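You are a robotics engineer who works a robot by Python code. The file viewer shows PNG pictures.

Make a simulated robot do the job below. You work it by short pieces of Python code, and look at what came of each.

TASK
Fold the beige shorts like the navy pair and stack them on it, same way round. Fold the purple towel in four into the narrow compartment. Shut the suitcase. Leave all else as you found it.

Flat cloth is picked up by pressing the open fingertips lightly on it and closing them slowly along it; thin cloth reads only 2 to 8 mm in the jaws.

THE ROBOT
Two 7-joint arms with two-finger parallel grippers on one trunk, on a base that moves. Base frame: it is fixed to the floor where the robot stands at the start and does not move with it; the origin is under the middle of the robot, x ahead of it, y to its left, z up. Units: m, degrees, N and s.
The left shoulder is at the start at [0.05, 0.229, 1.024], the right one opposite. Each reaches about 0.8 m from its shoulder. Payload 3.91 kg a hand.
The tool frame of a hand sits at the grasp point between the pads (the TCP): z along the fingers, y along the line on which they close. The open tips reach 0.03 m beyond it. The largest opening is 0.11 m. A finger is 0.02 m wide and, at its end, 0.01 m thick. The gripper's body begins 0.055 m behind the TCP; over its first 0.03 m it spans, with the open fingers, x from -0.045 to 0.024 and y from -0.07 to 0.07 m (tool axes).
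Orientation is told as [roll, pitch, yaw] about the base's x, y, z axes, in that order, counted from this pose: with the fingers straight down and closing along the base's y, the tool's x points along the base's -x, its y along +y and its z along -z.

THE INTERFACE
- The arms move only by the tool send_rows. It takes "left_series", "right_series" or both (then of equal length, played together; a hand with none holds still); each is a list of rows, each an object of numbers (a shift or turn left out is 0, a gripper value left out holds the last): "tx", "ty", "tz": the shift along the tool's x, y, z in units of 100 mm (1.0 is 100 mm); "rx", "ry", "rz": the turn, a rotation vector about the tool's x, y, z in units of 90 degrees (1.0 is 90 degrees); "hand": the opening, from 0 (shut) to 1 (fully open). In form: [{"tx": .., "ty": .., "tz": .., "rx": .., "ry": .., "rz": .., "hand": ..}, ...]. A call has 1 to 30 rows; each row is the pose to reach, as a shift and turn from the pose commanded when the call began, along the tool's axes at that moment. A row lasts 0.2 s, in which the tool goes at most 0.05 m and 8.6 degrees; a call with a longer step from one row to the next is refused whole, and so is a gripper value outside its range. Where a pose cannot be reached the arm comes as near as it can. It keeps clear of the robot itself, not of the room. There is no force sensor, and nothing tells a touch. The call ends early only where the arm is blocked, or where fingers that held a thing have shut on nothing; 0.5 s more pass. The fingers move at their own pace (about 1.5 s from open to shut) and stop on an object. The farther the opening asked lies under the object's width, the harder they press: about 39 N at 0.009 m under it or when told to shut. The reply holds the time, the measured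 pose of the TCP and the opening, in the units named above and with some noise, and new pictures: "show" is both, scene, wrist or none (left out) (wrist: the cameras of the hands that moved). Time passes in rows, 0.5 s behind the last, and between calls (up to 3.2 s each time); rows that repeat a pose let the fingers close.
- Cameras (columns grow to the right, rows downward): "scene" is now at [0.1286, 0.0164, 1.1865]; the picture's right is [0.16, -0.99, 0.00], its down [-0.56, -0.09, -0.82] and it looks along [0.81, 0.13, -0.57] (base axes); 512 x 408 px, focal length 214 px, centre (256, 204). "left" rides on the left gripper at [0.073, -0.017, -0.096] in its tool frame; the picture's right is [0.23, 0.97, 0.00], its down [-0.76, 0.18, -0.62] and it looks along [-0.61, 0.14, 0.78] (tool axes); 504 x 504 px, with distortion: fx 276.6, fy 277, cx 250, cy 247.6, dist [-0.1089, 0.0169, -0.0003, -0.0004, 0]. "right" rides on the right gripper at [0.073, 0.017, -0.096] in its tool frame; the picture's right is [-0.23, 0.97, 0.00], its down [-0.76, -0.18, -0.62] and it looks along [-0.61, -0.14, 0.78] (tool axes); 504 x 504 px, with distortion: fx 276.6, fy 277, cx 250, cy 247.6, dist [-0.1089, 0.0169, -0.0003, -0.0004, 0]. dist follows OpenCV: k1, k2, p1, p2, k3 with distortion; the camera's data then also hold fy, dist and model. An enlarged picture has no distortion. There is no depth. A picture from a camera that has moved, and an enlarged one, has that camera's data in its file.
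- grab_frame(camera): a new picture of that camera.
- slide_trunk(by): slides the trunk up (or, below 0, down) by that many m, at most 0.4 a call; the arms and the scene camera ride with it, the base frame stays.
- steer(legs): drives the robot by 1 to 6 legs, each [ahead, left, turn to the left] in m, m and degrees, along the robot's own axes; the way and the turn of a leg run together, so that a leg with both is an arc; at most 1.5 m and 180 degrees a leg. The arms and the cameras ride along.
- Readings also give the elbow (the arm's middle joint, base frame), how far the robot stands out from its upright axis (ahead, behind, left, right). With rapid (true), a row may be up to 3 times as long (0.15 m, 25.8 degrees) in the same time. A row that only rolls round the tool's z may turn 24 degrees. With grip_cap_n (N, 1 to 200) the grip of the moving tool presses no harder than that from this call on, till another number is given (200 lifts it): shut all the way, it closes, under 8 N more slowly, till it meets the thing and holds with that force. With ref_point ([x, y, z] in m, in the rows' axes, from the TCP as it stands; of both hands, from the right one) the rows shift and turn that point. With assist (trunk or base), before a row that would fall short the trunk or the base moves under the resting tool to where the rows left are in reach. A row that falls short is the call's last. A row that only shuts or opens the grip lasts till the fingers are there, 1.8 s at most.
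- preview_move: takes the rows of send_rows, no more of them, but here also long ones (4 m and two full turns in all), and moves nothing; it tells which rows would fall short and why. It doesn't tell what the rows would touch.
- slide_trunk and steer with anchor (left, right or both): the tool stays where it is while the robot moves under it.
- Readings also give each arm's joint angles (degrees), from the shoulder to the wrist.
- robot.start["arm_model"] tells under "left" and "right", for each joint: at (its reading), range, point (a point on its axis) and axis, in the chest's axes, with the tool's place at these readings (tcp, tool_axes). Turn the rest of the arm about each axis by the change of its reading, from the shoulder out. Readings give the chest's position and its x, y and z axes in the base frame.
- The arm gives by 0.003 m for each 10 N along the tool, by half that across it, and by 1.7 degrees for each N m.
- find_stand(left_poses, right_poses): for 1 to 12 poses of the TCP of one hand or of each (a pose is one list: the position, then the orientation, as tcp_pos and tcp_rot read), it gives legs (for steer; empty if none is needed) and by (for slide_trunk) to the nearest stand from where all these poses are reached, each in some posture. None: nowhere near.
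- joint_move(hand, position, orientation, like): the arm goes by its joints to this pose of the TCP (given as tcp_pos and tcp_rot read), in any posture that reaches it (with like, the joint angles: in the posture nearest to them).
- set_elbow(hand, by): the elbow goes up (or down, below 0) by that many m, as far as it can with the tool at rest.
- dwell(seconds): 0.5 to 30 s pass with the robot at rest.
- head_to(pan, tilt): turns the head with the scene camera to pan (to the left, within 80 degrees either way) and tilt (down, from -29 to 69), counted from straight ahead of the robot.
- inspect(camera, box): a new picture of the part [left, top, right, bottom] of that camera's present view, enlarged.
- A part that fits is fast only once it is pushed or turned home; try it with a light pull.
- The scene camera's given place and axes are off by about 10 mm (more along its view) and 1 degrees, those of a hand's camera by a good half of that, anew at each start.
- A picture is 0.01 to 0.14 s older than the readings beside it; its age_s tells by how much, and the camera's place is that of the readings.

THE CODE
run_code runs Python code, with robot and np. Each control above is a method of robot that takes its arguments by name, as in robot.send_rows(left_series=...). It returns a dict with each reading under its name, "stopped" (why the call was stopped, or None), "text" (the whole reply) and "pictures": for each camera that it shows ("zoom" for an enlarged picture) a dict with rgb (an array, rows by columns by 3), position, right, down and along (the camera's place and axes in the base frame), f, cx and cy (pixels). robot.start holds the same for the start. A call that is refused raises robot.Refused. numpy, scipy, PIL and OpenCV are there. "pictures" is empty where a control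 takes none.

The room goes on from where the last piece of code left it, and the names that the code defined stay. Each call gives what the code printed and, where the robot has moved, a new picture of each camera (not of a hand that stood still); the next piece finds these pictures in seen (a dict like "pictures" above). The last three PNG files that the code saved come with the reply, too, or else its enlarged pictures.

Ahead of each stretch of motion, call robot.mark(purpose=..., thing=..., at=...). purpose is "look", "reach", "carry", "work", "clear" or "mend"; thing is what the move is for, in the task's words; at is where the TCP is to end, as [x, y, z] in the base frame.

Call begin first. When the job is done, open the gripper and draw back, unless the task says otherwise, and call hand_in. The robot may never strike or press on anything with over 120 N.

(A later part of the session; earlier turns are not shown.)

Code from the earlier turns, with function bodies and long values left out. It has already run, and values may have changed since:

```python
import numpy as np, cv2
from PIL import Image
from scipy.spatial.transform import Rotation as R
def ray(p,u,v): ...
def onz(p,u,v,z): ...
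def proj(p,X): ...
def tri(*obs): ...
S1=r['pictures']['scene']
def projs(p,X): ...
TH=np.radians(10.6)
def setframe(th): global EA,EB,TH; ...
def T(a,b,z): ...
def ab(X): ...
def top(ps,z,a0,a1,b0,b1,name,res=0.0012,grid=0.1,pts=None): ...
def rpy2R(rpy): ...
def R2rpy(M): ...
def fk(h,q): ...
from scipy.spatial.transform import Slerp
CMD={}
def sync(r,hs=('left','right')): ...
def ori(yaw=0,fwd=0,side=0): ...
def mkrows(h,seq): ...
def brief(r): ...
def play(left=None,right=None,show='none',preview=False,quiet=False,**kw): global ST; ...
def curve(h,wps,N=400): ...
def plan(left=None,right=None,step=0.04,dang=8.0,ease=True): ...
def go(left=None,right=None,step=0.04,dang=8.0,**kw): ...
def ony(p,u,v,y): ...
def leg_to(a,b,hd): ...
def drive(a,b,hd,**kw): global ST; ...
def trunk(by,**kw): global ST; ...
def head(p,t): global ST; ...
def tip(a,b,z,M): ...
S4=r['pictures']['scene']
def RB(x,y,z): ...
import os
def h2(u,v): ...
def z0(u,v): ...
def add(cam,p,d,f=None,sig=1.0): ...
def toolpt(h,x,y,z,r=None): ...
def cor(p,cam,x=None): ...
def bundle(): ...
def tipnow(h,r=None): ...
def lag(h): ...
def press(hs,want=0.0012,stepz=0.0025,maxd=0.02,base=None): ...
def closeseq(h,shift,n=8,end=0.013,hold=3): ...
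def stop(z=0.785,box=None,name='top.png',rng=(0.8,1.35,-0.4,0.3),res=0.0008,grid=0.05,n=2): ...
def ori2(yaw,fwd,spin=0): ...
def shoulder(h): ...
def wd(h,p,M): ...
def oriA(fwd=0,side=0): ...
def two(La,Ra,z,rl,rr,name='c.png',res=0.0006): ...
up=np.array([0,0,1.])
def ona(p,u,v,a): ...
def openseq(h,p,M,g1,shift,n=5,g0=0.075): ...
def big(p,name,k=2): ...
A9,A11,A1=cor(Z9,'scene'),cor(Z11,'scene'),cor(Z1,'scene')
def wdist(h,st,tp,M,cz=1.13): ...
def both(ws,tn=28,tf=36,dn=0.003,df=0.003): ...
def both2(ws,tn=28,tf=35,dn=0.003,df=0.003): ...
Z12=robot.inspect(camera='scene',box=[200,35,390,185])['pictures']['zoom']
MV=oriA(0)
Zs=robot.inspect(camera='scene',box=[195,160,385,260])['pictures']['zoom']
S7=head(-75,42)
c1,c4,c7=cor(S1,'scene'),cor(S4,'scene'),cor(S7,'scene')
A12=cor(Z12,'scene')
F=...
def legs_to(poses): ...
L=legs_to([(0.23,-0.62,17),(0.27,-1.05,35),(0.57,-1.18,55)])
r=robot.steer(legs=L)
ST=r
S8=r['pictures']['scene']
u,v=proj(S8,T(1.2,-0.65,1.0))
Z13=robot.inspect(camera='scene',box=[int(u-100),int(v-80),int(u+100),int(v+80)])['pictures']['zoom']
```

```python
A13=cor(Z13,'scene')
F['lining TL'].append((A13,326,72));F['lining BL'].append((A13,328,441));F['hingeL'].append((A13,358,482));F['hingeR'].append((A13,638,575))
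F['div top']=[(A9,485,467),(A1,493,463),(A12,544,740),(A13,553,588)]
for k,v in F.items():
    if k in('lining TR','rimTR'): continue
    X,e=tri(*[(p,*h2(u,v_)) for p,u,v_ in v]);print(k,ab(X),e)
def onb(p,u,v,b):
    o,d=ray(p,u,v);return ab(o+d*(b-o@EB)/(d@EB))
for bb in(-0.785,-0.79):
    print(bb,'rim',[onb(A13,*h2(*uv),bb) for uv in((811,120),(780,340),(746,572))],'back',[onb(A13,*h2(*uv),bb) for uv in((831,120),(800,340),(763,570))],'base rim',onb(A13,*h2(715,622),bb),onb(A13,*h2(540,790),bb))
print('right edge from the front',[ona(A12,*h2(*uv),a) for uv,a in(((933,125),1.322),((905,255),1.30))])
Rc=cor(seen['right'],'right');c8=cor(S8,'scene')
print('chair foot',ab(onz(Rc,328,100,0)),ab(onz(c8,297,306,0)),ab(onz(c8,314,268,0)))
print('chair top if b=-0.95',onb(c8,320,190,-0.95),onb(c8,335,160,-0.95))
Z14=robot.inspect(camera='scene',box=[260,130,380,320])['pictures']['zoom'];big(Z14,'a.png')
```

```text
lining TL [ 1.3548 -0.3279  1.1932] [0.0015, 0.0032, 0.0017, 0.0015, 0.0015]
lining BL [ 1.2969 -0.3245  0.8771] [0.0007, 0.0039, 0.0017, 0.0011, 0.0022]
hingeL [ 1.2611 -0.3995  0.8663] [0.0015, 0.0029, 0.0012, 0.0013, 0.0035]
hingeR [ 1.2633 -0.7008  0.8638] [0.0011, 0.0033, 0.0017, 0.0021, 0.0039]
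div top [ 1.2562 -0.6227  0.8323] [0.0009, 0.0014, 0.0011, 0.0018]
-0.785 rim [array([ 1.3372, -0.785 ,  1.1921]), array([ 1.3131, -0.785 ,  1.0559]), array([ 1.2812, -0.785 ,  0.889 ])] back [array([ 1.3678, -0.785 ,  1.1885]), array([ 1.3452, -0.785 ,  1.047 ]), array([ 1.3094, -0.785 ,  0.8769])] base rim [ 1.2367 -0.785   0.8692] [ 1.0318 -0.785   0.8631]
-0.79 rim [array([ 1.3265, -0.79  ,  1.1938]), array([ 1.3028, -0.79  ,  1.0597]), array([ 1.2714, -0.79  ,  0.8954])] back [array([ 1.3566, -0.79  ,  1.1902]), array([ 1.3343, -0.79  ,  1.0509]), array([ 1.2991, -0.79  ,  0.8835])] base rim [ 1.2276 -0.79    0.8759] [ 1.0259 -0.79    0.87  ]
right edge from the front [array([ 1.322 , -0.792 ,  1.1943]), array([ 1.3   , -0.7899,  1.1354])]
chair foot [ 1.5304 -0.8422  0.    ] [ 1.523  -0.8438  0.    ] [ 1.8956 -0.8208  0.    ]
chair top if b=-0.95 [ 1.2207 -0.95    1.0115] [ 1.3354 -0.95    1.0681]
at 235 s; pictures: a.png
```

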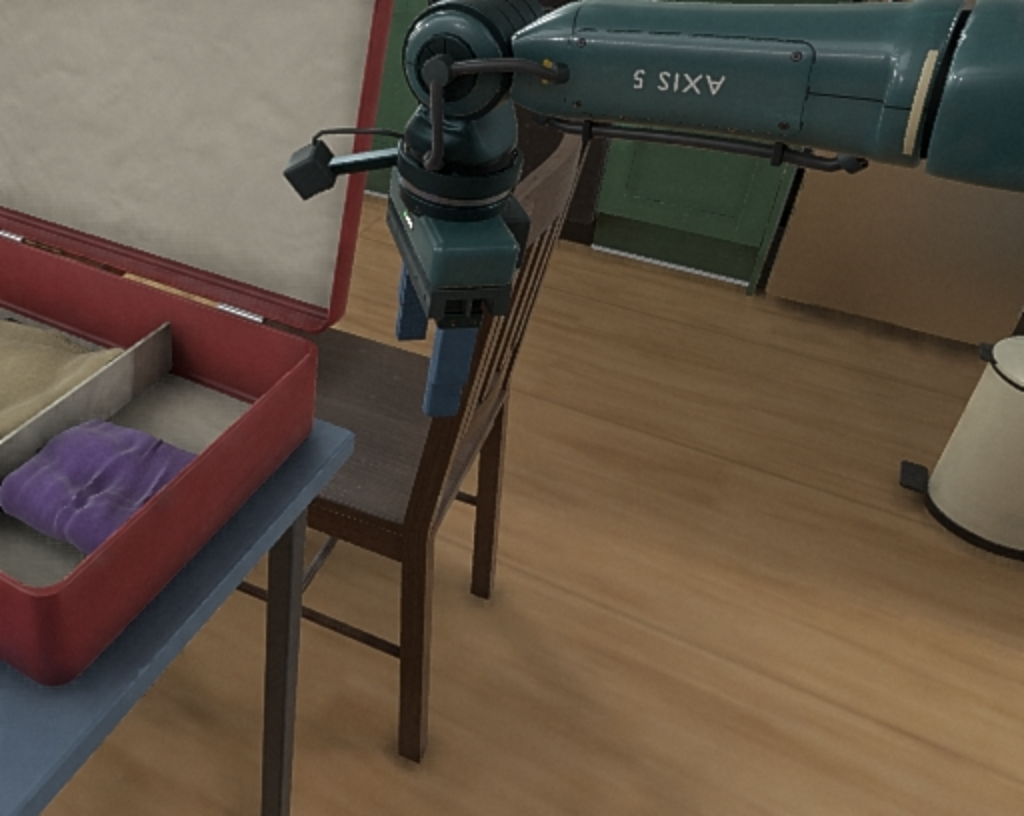

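```python
HA,HZ,RL,OFF=1.262,0.865,0.29,0.02
def lidpose(th,b,psi=0,off=None,r_=None):
    t=np.radians(th);er=-np.cos(t)*EA+np.sin(t)*up;n=np.sin(t)*EA+np.cos(t)*up
    z=np.cos(np.radians(psi))*EB+np.sin(np.radians(psi))*n;M=np.array([er,np.cross(z,er),z]).T
    tp=T(HA,b,HZ)+(r_ or RL)*er+(OFF if off is None else off)*n
    return tp-0.03*z,M
p0,M0_=lidpose(100.4,-0.825,10,off=0.013)
Mm=R.from_matrix([CMD['right'][1],M0_]);Mm=Slerp([0,1],Mm)(0.5).as_matrix()
pl=plan(right=[(T(1.25,-0.89,1.07),Mm,0.68),(p0,M0_,0.68)],step=0.04,dang=8.4);print(len(pl['right']),wd('right',p0,M0_))
arc=[(*lidpose(100.4,-0.767,10),0.68)]+[(*lidpose(th,-0.767,max(0,(th-80)/2)),0.4) for th in np.linspace(100.4,3,14)[1:]]
r=robot.preview_move(right_series=mkrows('right',pl['right'][::2]+[pl['right'][-1]]+arc));print(r['text'])
if 'every row' in r['text']:
    robot.mark(purpose='reach',thing='suitcase',at=list(lidpose(100.4,-0.767,10)[0]))
    r=play(**pl,show='both')
    Z15=robot.inspect(camera='scene',box=[240,70,380,210])['pictures']['zoom'];big(Z15,'a.png')
```

```text
14 0.5543154635449526
every row is in reach
t=238.3 stopped=None
 left ab=[ 0.663  -0.7081  0.9691] rot=[6.4, -7.6, 8.4] open=0.0549 q=[85.2, 50.1, -79.3, 114.4, 82.9, -90.8, 6.2] elb=[ 0.3401 -0.7046  1.116 ]
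 right ab=[ 1.3224 -0.8546  1.1493] rot=[-80.3, 79.5, -169.9] open=0.0745 q=[85.5, 59.1, -76.2, 57.1, -24.3, 28.5, -61.4] elb=[ 1.0938 -1.2667  1.121 ]
 base ab=[ 0.5668 -1.1796] head=55.8 chest z=1.130 out=[0.75, 0.3, 0.52, 0.57]
at 238 s; pictures: scene, right, a.png
```

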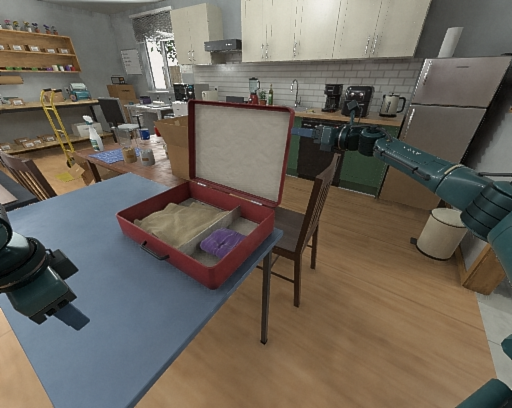

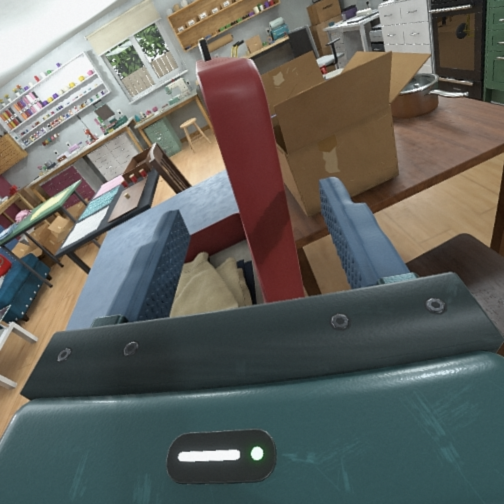

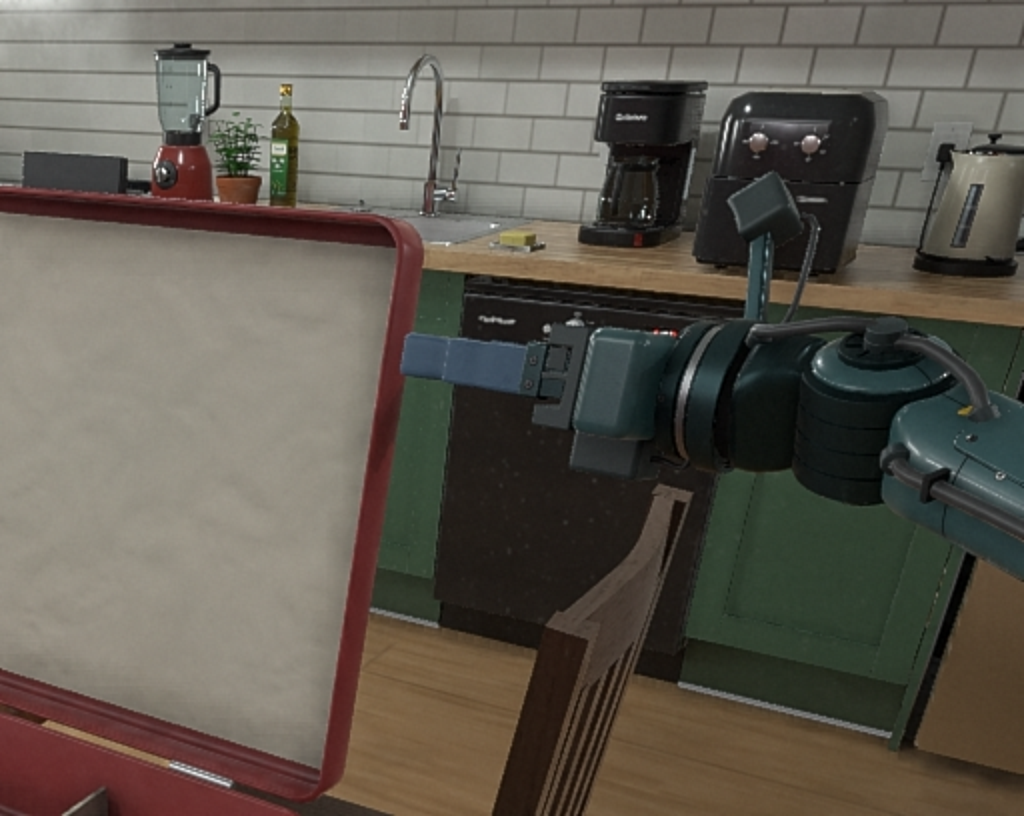

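```python
Rc=cor(seen['right'],'right')
def lidc(X,th=100.4):
    t=np.radians(th);d=np.array([X[0]-HA,X[2]-HZ]);return np.round([d@[-np.cos(t),np.sin(t)],d@[np.sin(t),np.cos(t)]],4)
rim=[lidc(onb(Rc,*uv,-0.789)) for uv in((211,110),(229,175),(264,298))];bk=[lidc(onb(Rc,*uv,-0.789)) for uv in((268,105),(280,170),(305,295))]
print(rim,bk)
```

```text
[array([0.3389, 0.0091]), array([0.2994, 0.0083]), array([0.1818, 0.0069])] [array([0.333 , 0.0408]), array([0.2928, 0.0407]), array([0.1695, 0.0435])]
at 238 s; pictures: none, as the robot has not moved
```

```python
OFF=0.0245;BL=-0.767;gL=0.042/0.11
p1,M1=lidpose(100.4,BL,8)
pl=plan(right=[(lidpose(100.4,-0.80,9,off=0.022)[0],M1,0.62),(p1,M1,0.55)],step=0.02)
sq=pl['right']+[(p1,M1,gL),(p1,M1,gL)]
r=play(right=sq,quiet=True);print(r['right_opening'],lag('right'))
robot.mark(purpose='work',thing='suitcase',at=list(lidpose(3,BL)[0]))
sq=[(*lidpose(th,BL,max(0,(th-76)/3)),gL) for th in(99,96,92,87,82,77,73,71)]
r=play(right=sq,show='both');print(lag('right'))
Z15=robot.inspect(camera='scene',box=[110,80,360,300])['pictures']['zoom'];big(Z15,'a.png')
```

```text
0.0426 [-0.0001  0.0003  0.0002]
t=242.3 stopped=None
 left ab=[ 0.663  -0.708   0.9691] rot=[6.4, -7.6, 8.4] open=0.0549 q=[85.2, 50.1, -79.3, 114.4, 82.9, -90.8, 6.2] elb=[ 0.3401 -0.7046  1.116 ]
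 right ab=[ 1.1912 -0.7969  1.1469] rot=[90.0, 71.1, 10.5] open=0.0426 q=[80.2, 59.1, -72.2, 79.4, -34.3, 17.4, -80.2] elb=[ 1.0922 -1.2687  1.1059]
 base ab=[ 0.5668 -1.1796] head=55.8 chest z=1.130 out=[0.71, 0.3, 0.52, 0.55]
[ 0.0005  0.0002 -0.0003]
at 242 s; pictures: scene, right, a.png
```

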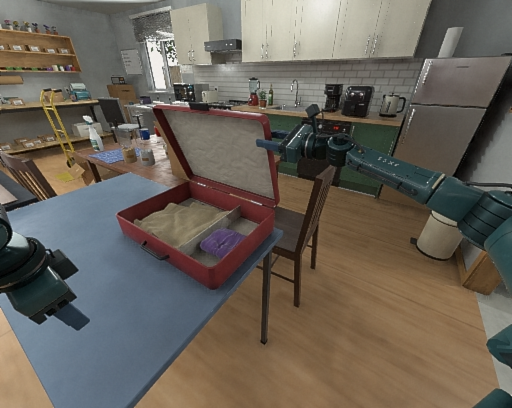

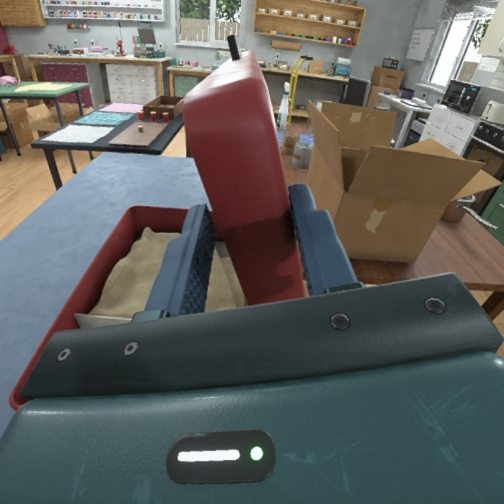

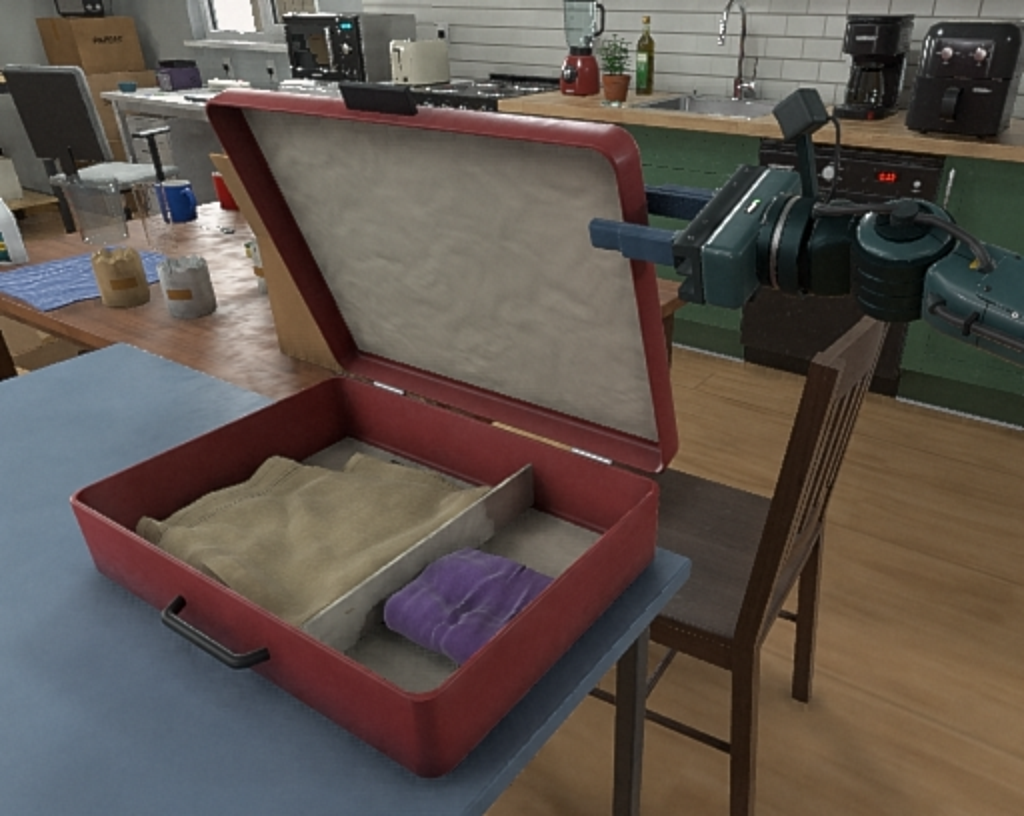

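```python
ths=[69]+list(np.linspace(64,12,10))+[8,5.5,4.5]
sq=[(*lidpose(th,BL-0.003*(1-th/71),0),gL) for th in ths]
print('lower finger underside z',(sq[-1][0]-0.031*sq[-1][1][:,1])[2])
r=play(right=sq,show='both');print(lag('right'))
Z15=robot.inspect(camera='scene',box=[105,165,305,325])['pictures']['zoom'];big(Z15,'a.png')
```

```text
lower finger underside z 0.8812731750918096
t=245.6 stopped=None
 left ab=[ 0.663  -0.7081  0.969 ] rot=[6.4, -7.6, 8.4] open=0.0549 q=[85.1, 50.1, -79.3, 114.4, 82.8, -90.8, 6.2] elb=[ 0.3401 -0.7046  1.116 ]
 right ab=[ 0.9751 -0.7996  0.9122] rot=[89.9, 4.4, 10.5] open=0.0426 q=[75.9, 49.2, -114.3, 105.4, -62.1, -41.3, -125.9] elb=[ 1.0839 -1.2212  1.0699]
 base ab=[ 0.5668 -1.1796] head=55.8 chest z=1.131 out=[0.58, 0.3, 0.52, 0.52]
[0.0003 0.0002 0.    ]
at 246 s; pictures: scene, right, a.png
```

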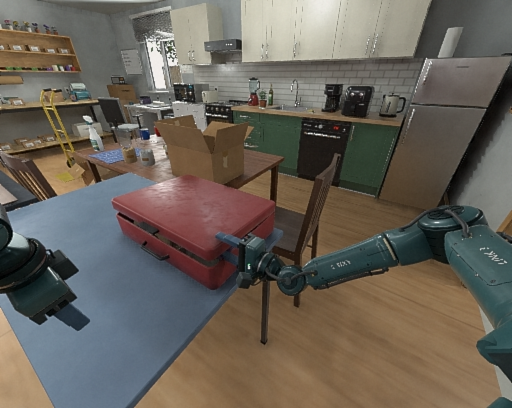

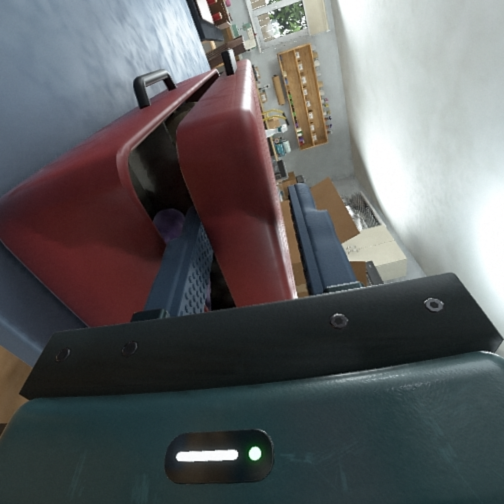

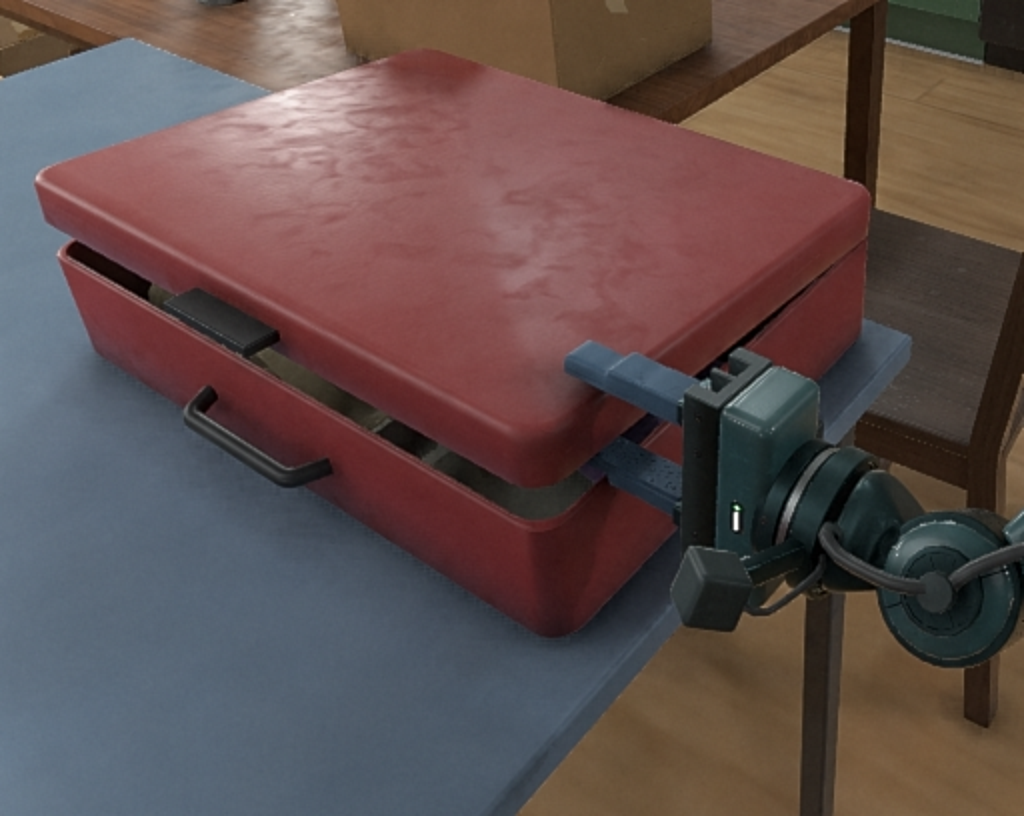

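```python
sq=[(*lidpose(th,b,0),gL) for th,b in((3.3,-0.772),(2.5,-0.776),(2.5,-0.784),(2.5,-0.793),(2.6,-0.803))]
robot.mark(purpose='work',thing='suitcase',at=list(sq[-1][0]))
r=play(right=sq,quiet=True)
robot.mark(purpose='clear',thing='suitcase',at=list(lidpose(4,-0.85)[0]))
r=play(right=[(*lidpose(3,-0.825,0),0.5),(*lidpose(3.5,-0.845,0),0.6)],show='both')
Z15=robot.inspect(camera='scene',box=[105,165,305,325])['pictures']['zoom'];big(Z15,'a.png')
Z16=robot.inspect(camera='right',box=[90,10,340,260])['pictures']['zoom'];big(Z16,'b.png')
```

```text
t=247.7 stopped=None
 left ab=[ 0.663  -0.7081  0.9691] rot=[6.4, -7.6, 8.4] open=0.0549 q=[85.1, 50.1, -79.3, 114.4, 82.8, -90.7, 6.2] elb=[ 0.3403 -0.7044  1.1161]
 right ab=[ 0.9746 -0.8754  0.9073] rot=[90.0, 3.6, 10.8] open=0.0664 q=[73.2, 61.4, -116.8, 116.0, -71.2, -43.1, -125.4] elb=[ 1.0876 -1.288   1.0749]
 base ab=[ 0.5668 -1.1796] head=55.8 chest z=1.131 out=[0.51, 0.3, 0.52, 0.56]
at 248 s; pictures: scene, right, a.png, b.png
```

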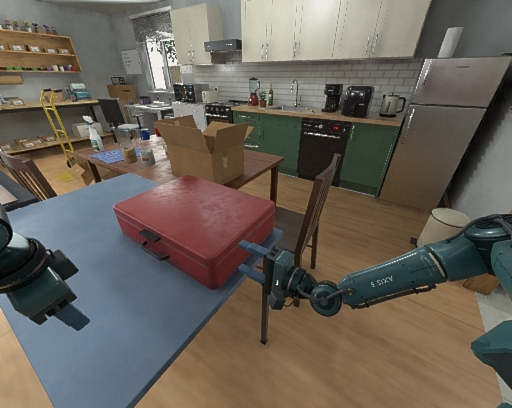

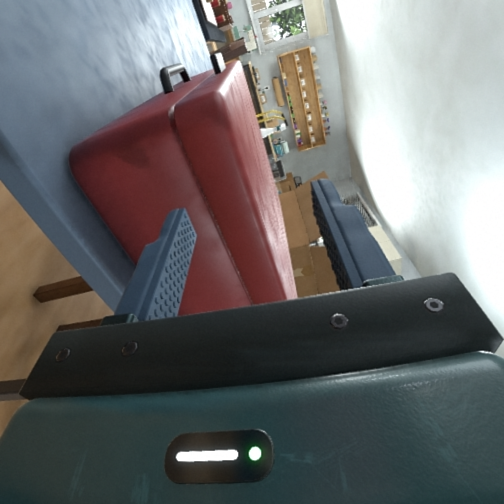

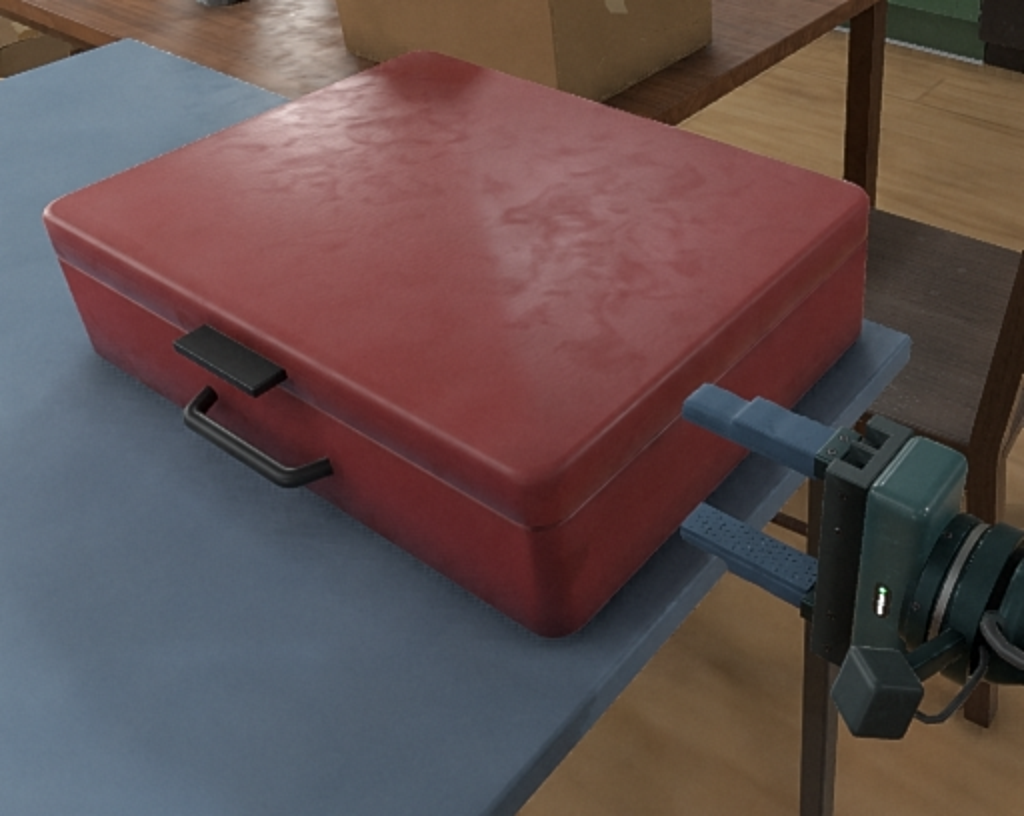

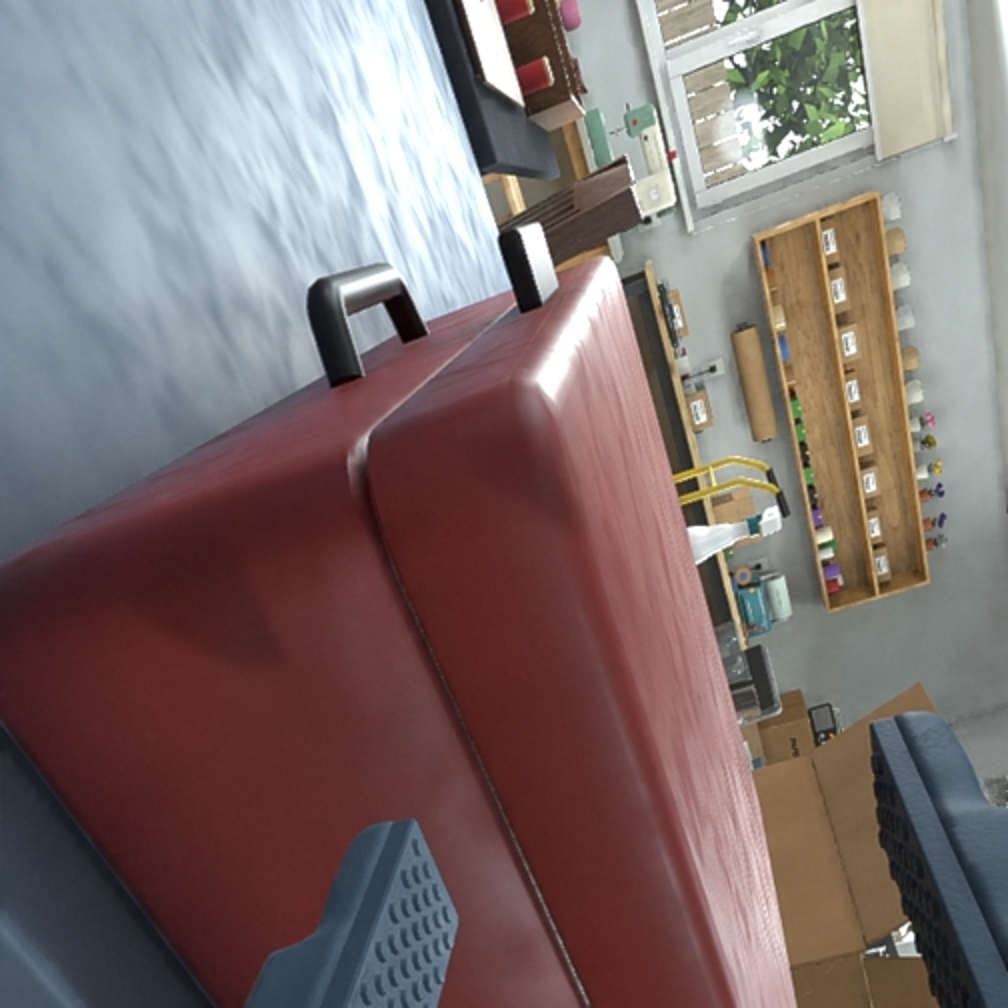

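```python
p,M=CMD['right'];pl_,Ml=CMD['left']
tg=p-EB*0.07+up*0.06+EA*0.03
robot.mark(purpose='clear',thing='suitcase',at=list(tg))
pl=plan(right=[(tg,M,1.0)],left=[(pl_-EA*0.03+up*0.02,Ml,1.0)],step=0.025)
r=play(**pl,preview=True)
if 'every row' in r['text']: r=play(**pl,show='scene')
```

```text
every row is in reach
t=249.7 stopped=None
 left ab=[ 0.6321 -0.7088  0.9894] rot=[6.4, -7.6, 8.4] open=0.1100 q=[86.6, 55.7, -77.0, 118.4, 86.1, -92.9, 4.7] elb=[ 0.3112 -0.7123  1.1239]
 right ab=[ 1.004  -0.9453  0.9672] rot=[90.1, 3.8, 10.8] open=0.1098 q=[78.8, 82.2, -115.2, 127.5, -81.1, -31.8, -116.4] elb=[ 1.0661 -1.3918  1.111 ]
 base ab=[ 0.5668 -1.1796] head=55.8 chest z=1.131 out=[0.49, 0.3, 0.54, 0.6]
at 250 s; pictures: scene, right, left
```

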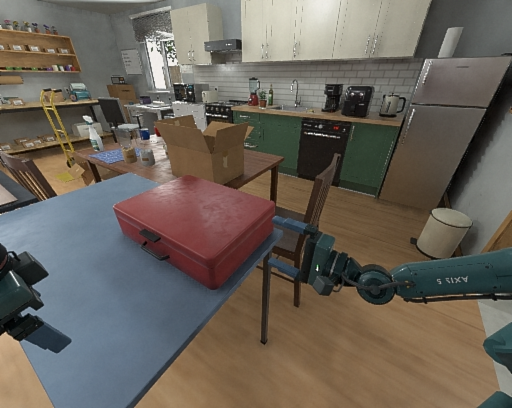

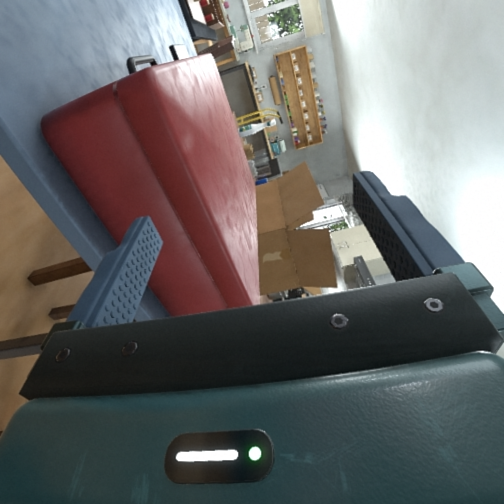

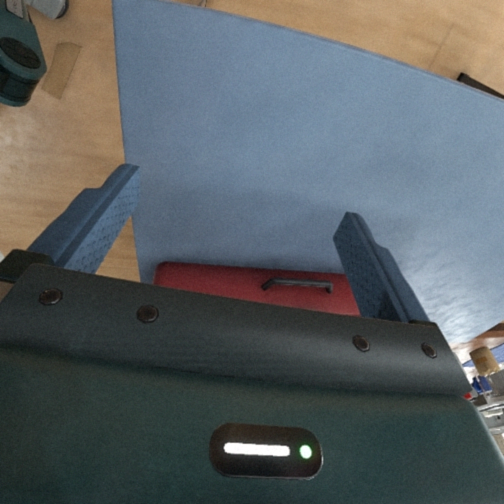

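Request:
hand_in()

```text
Handed in.
```

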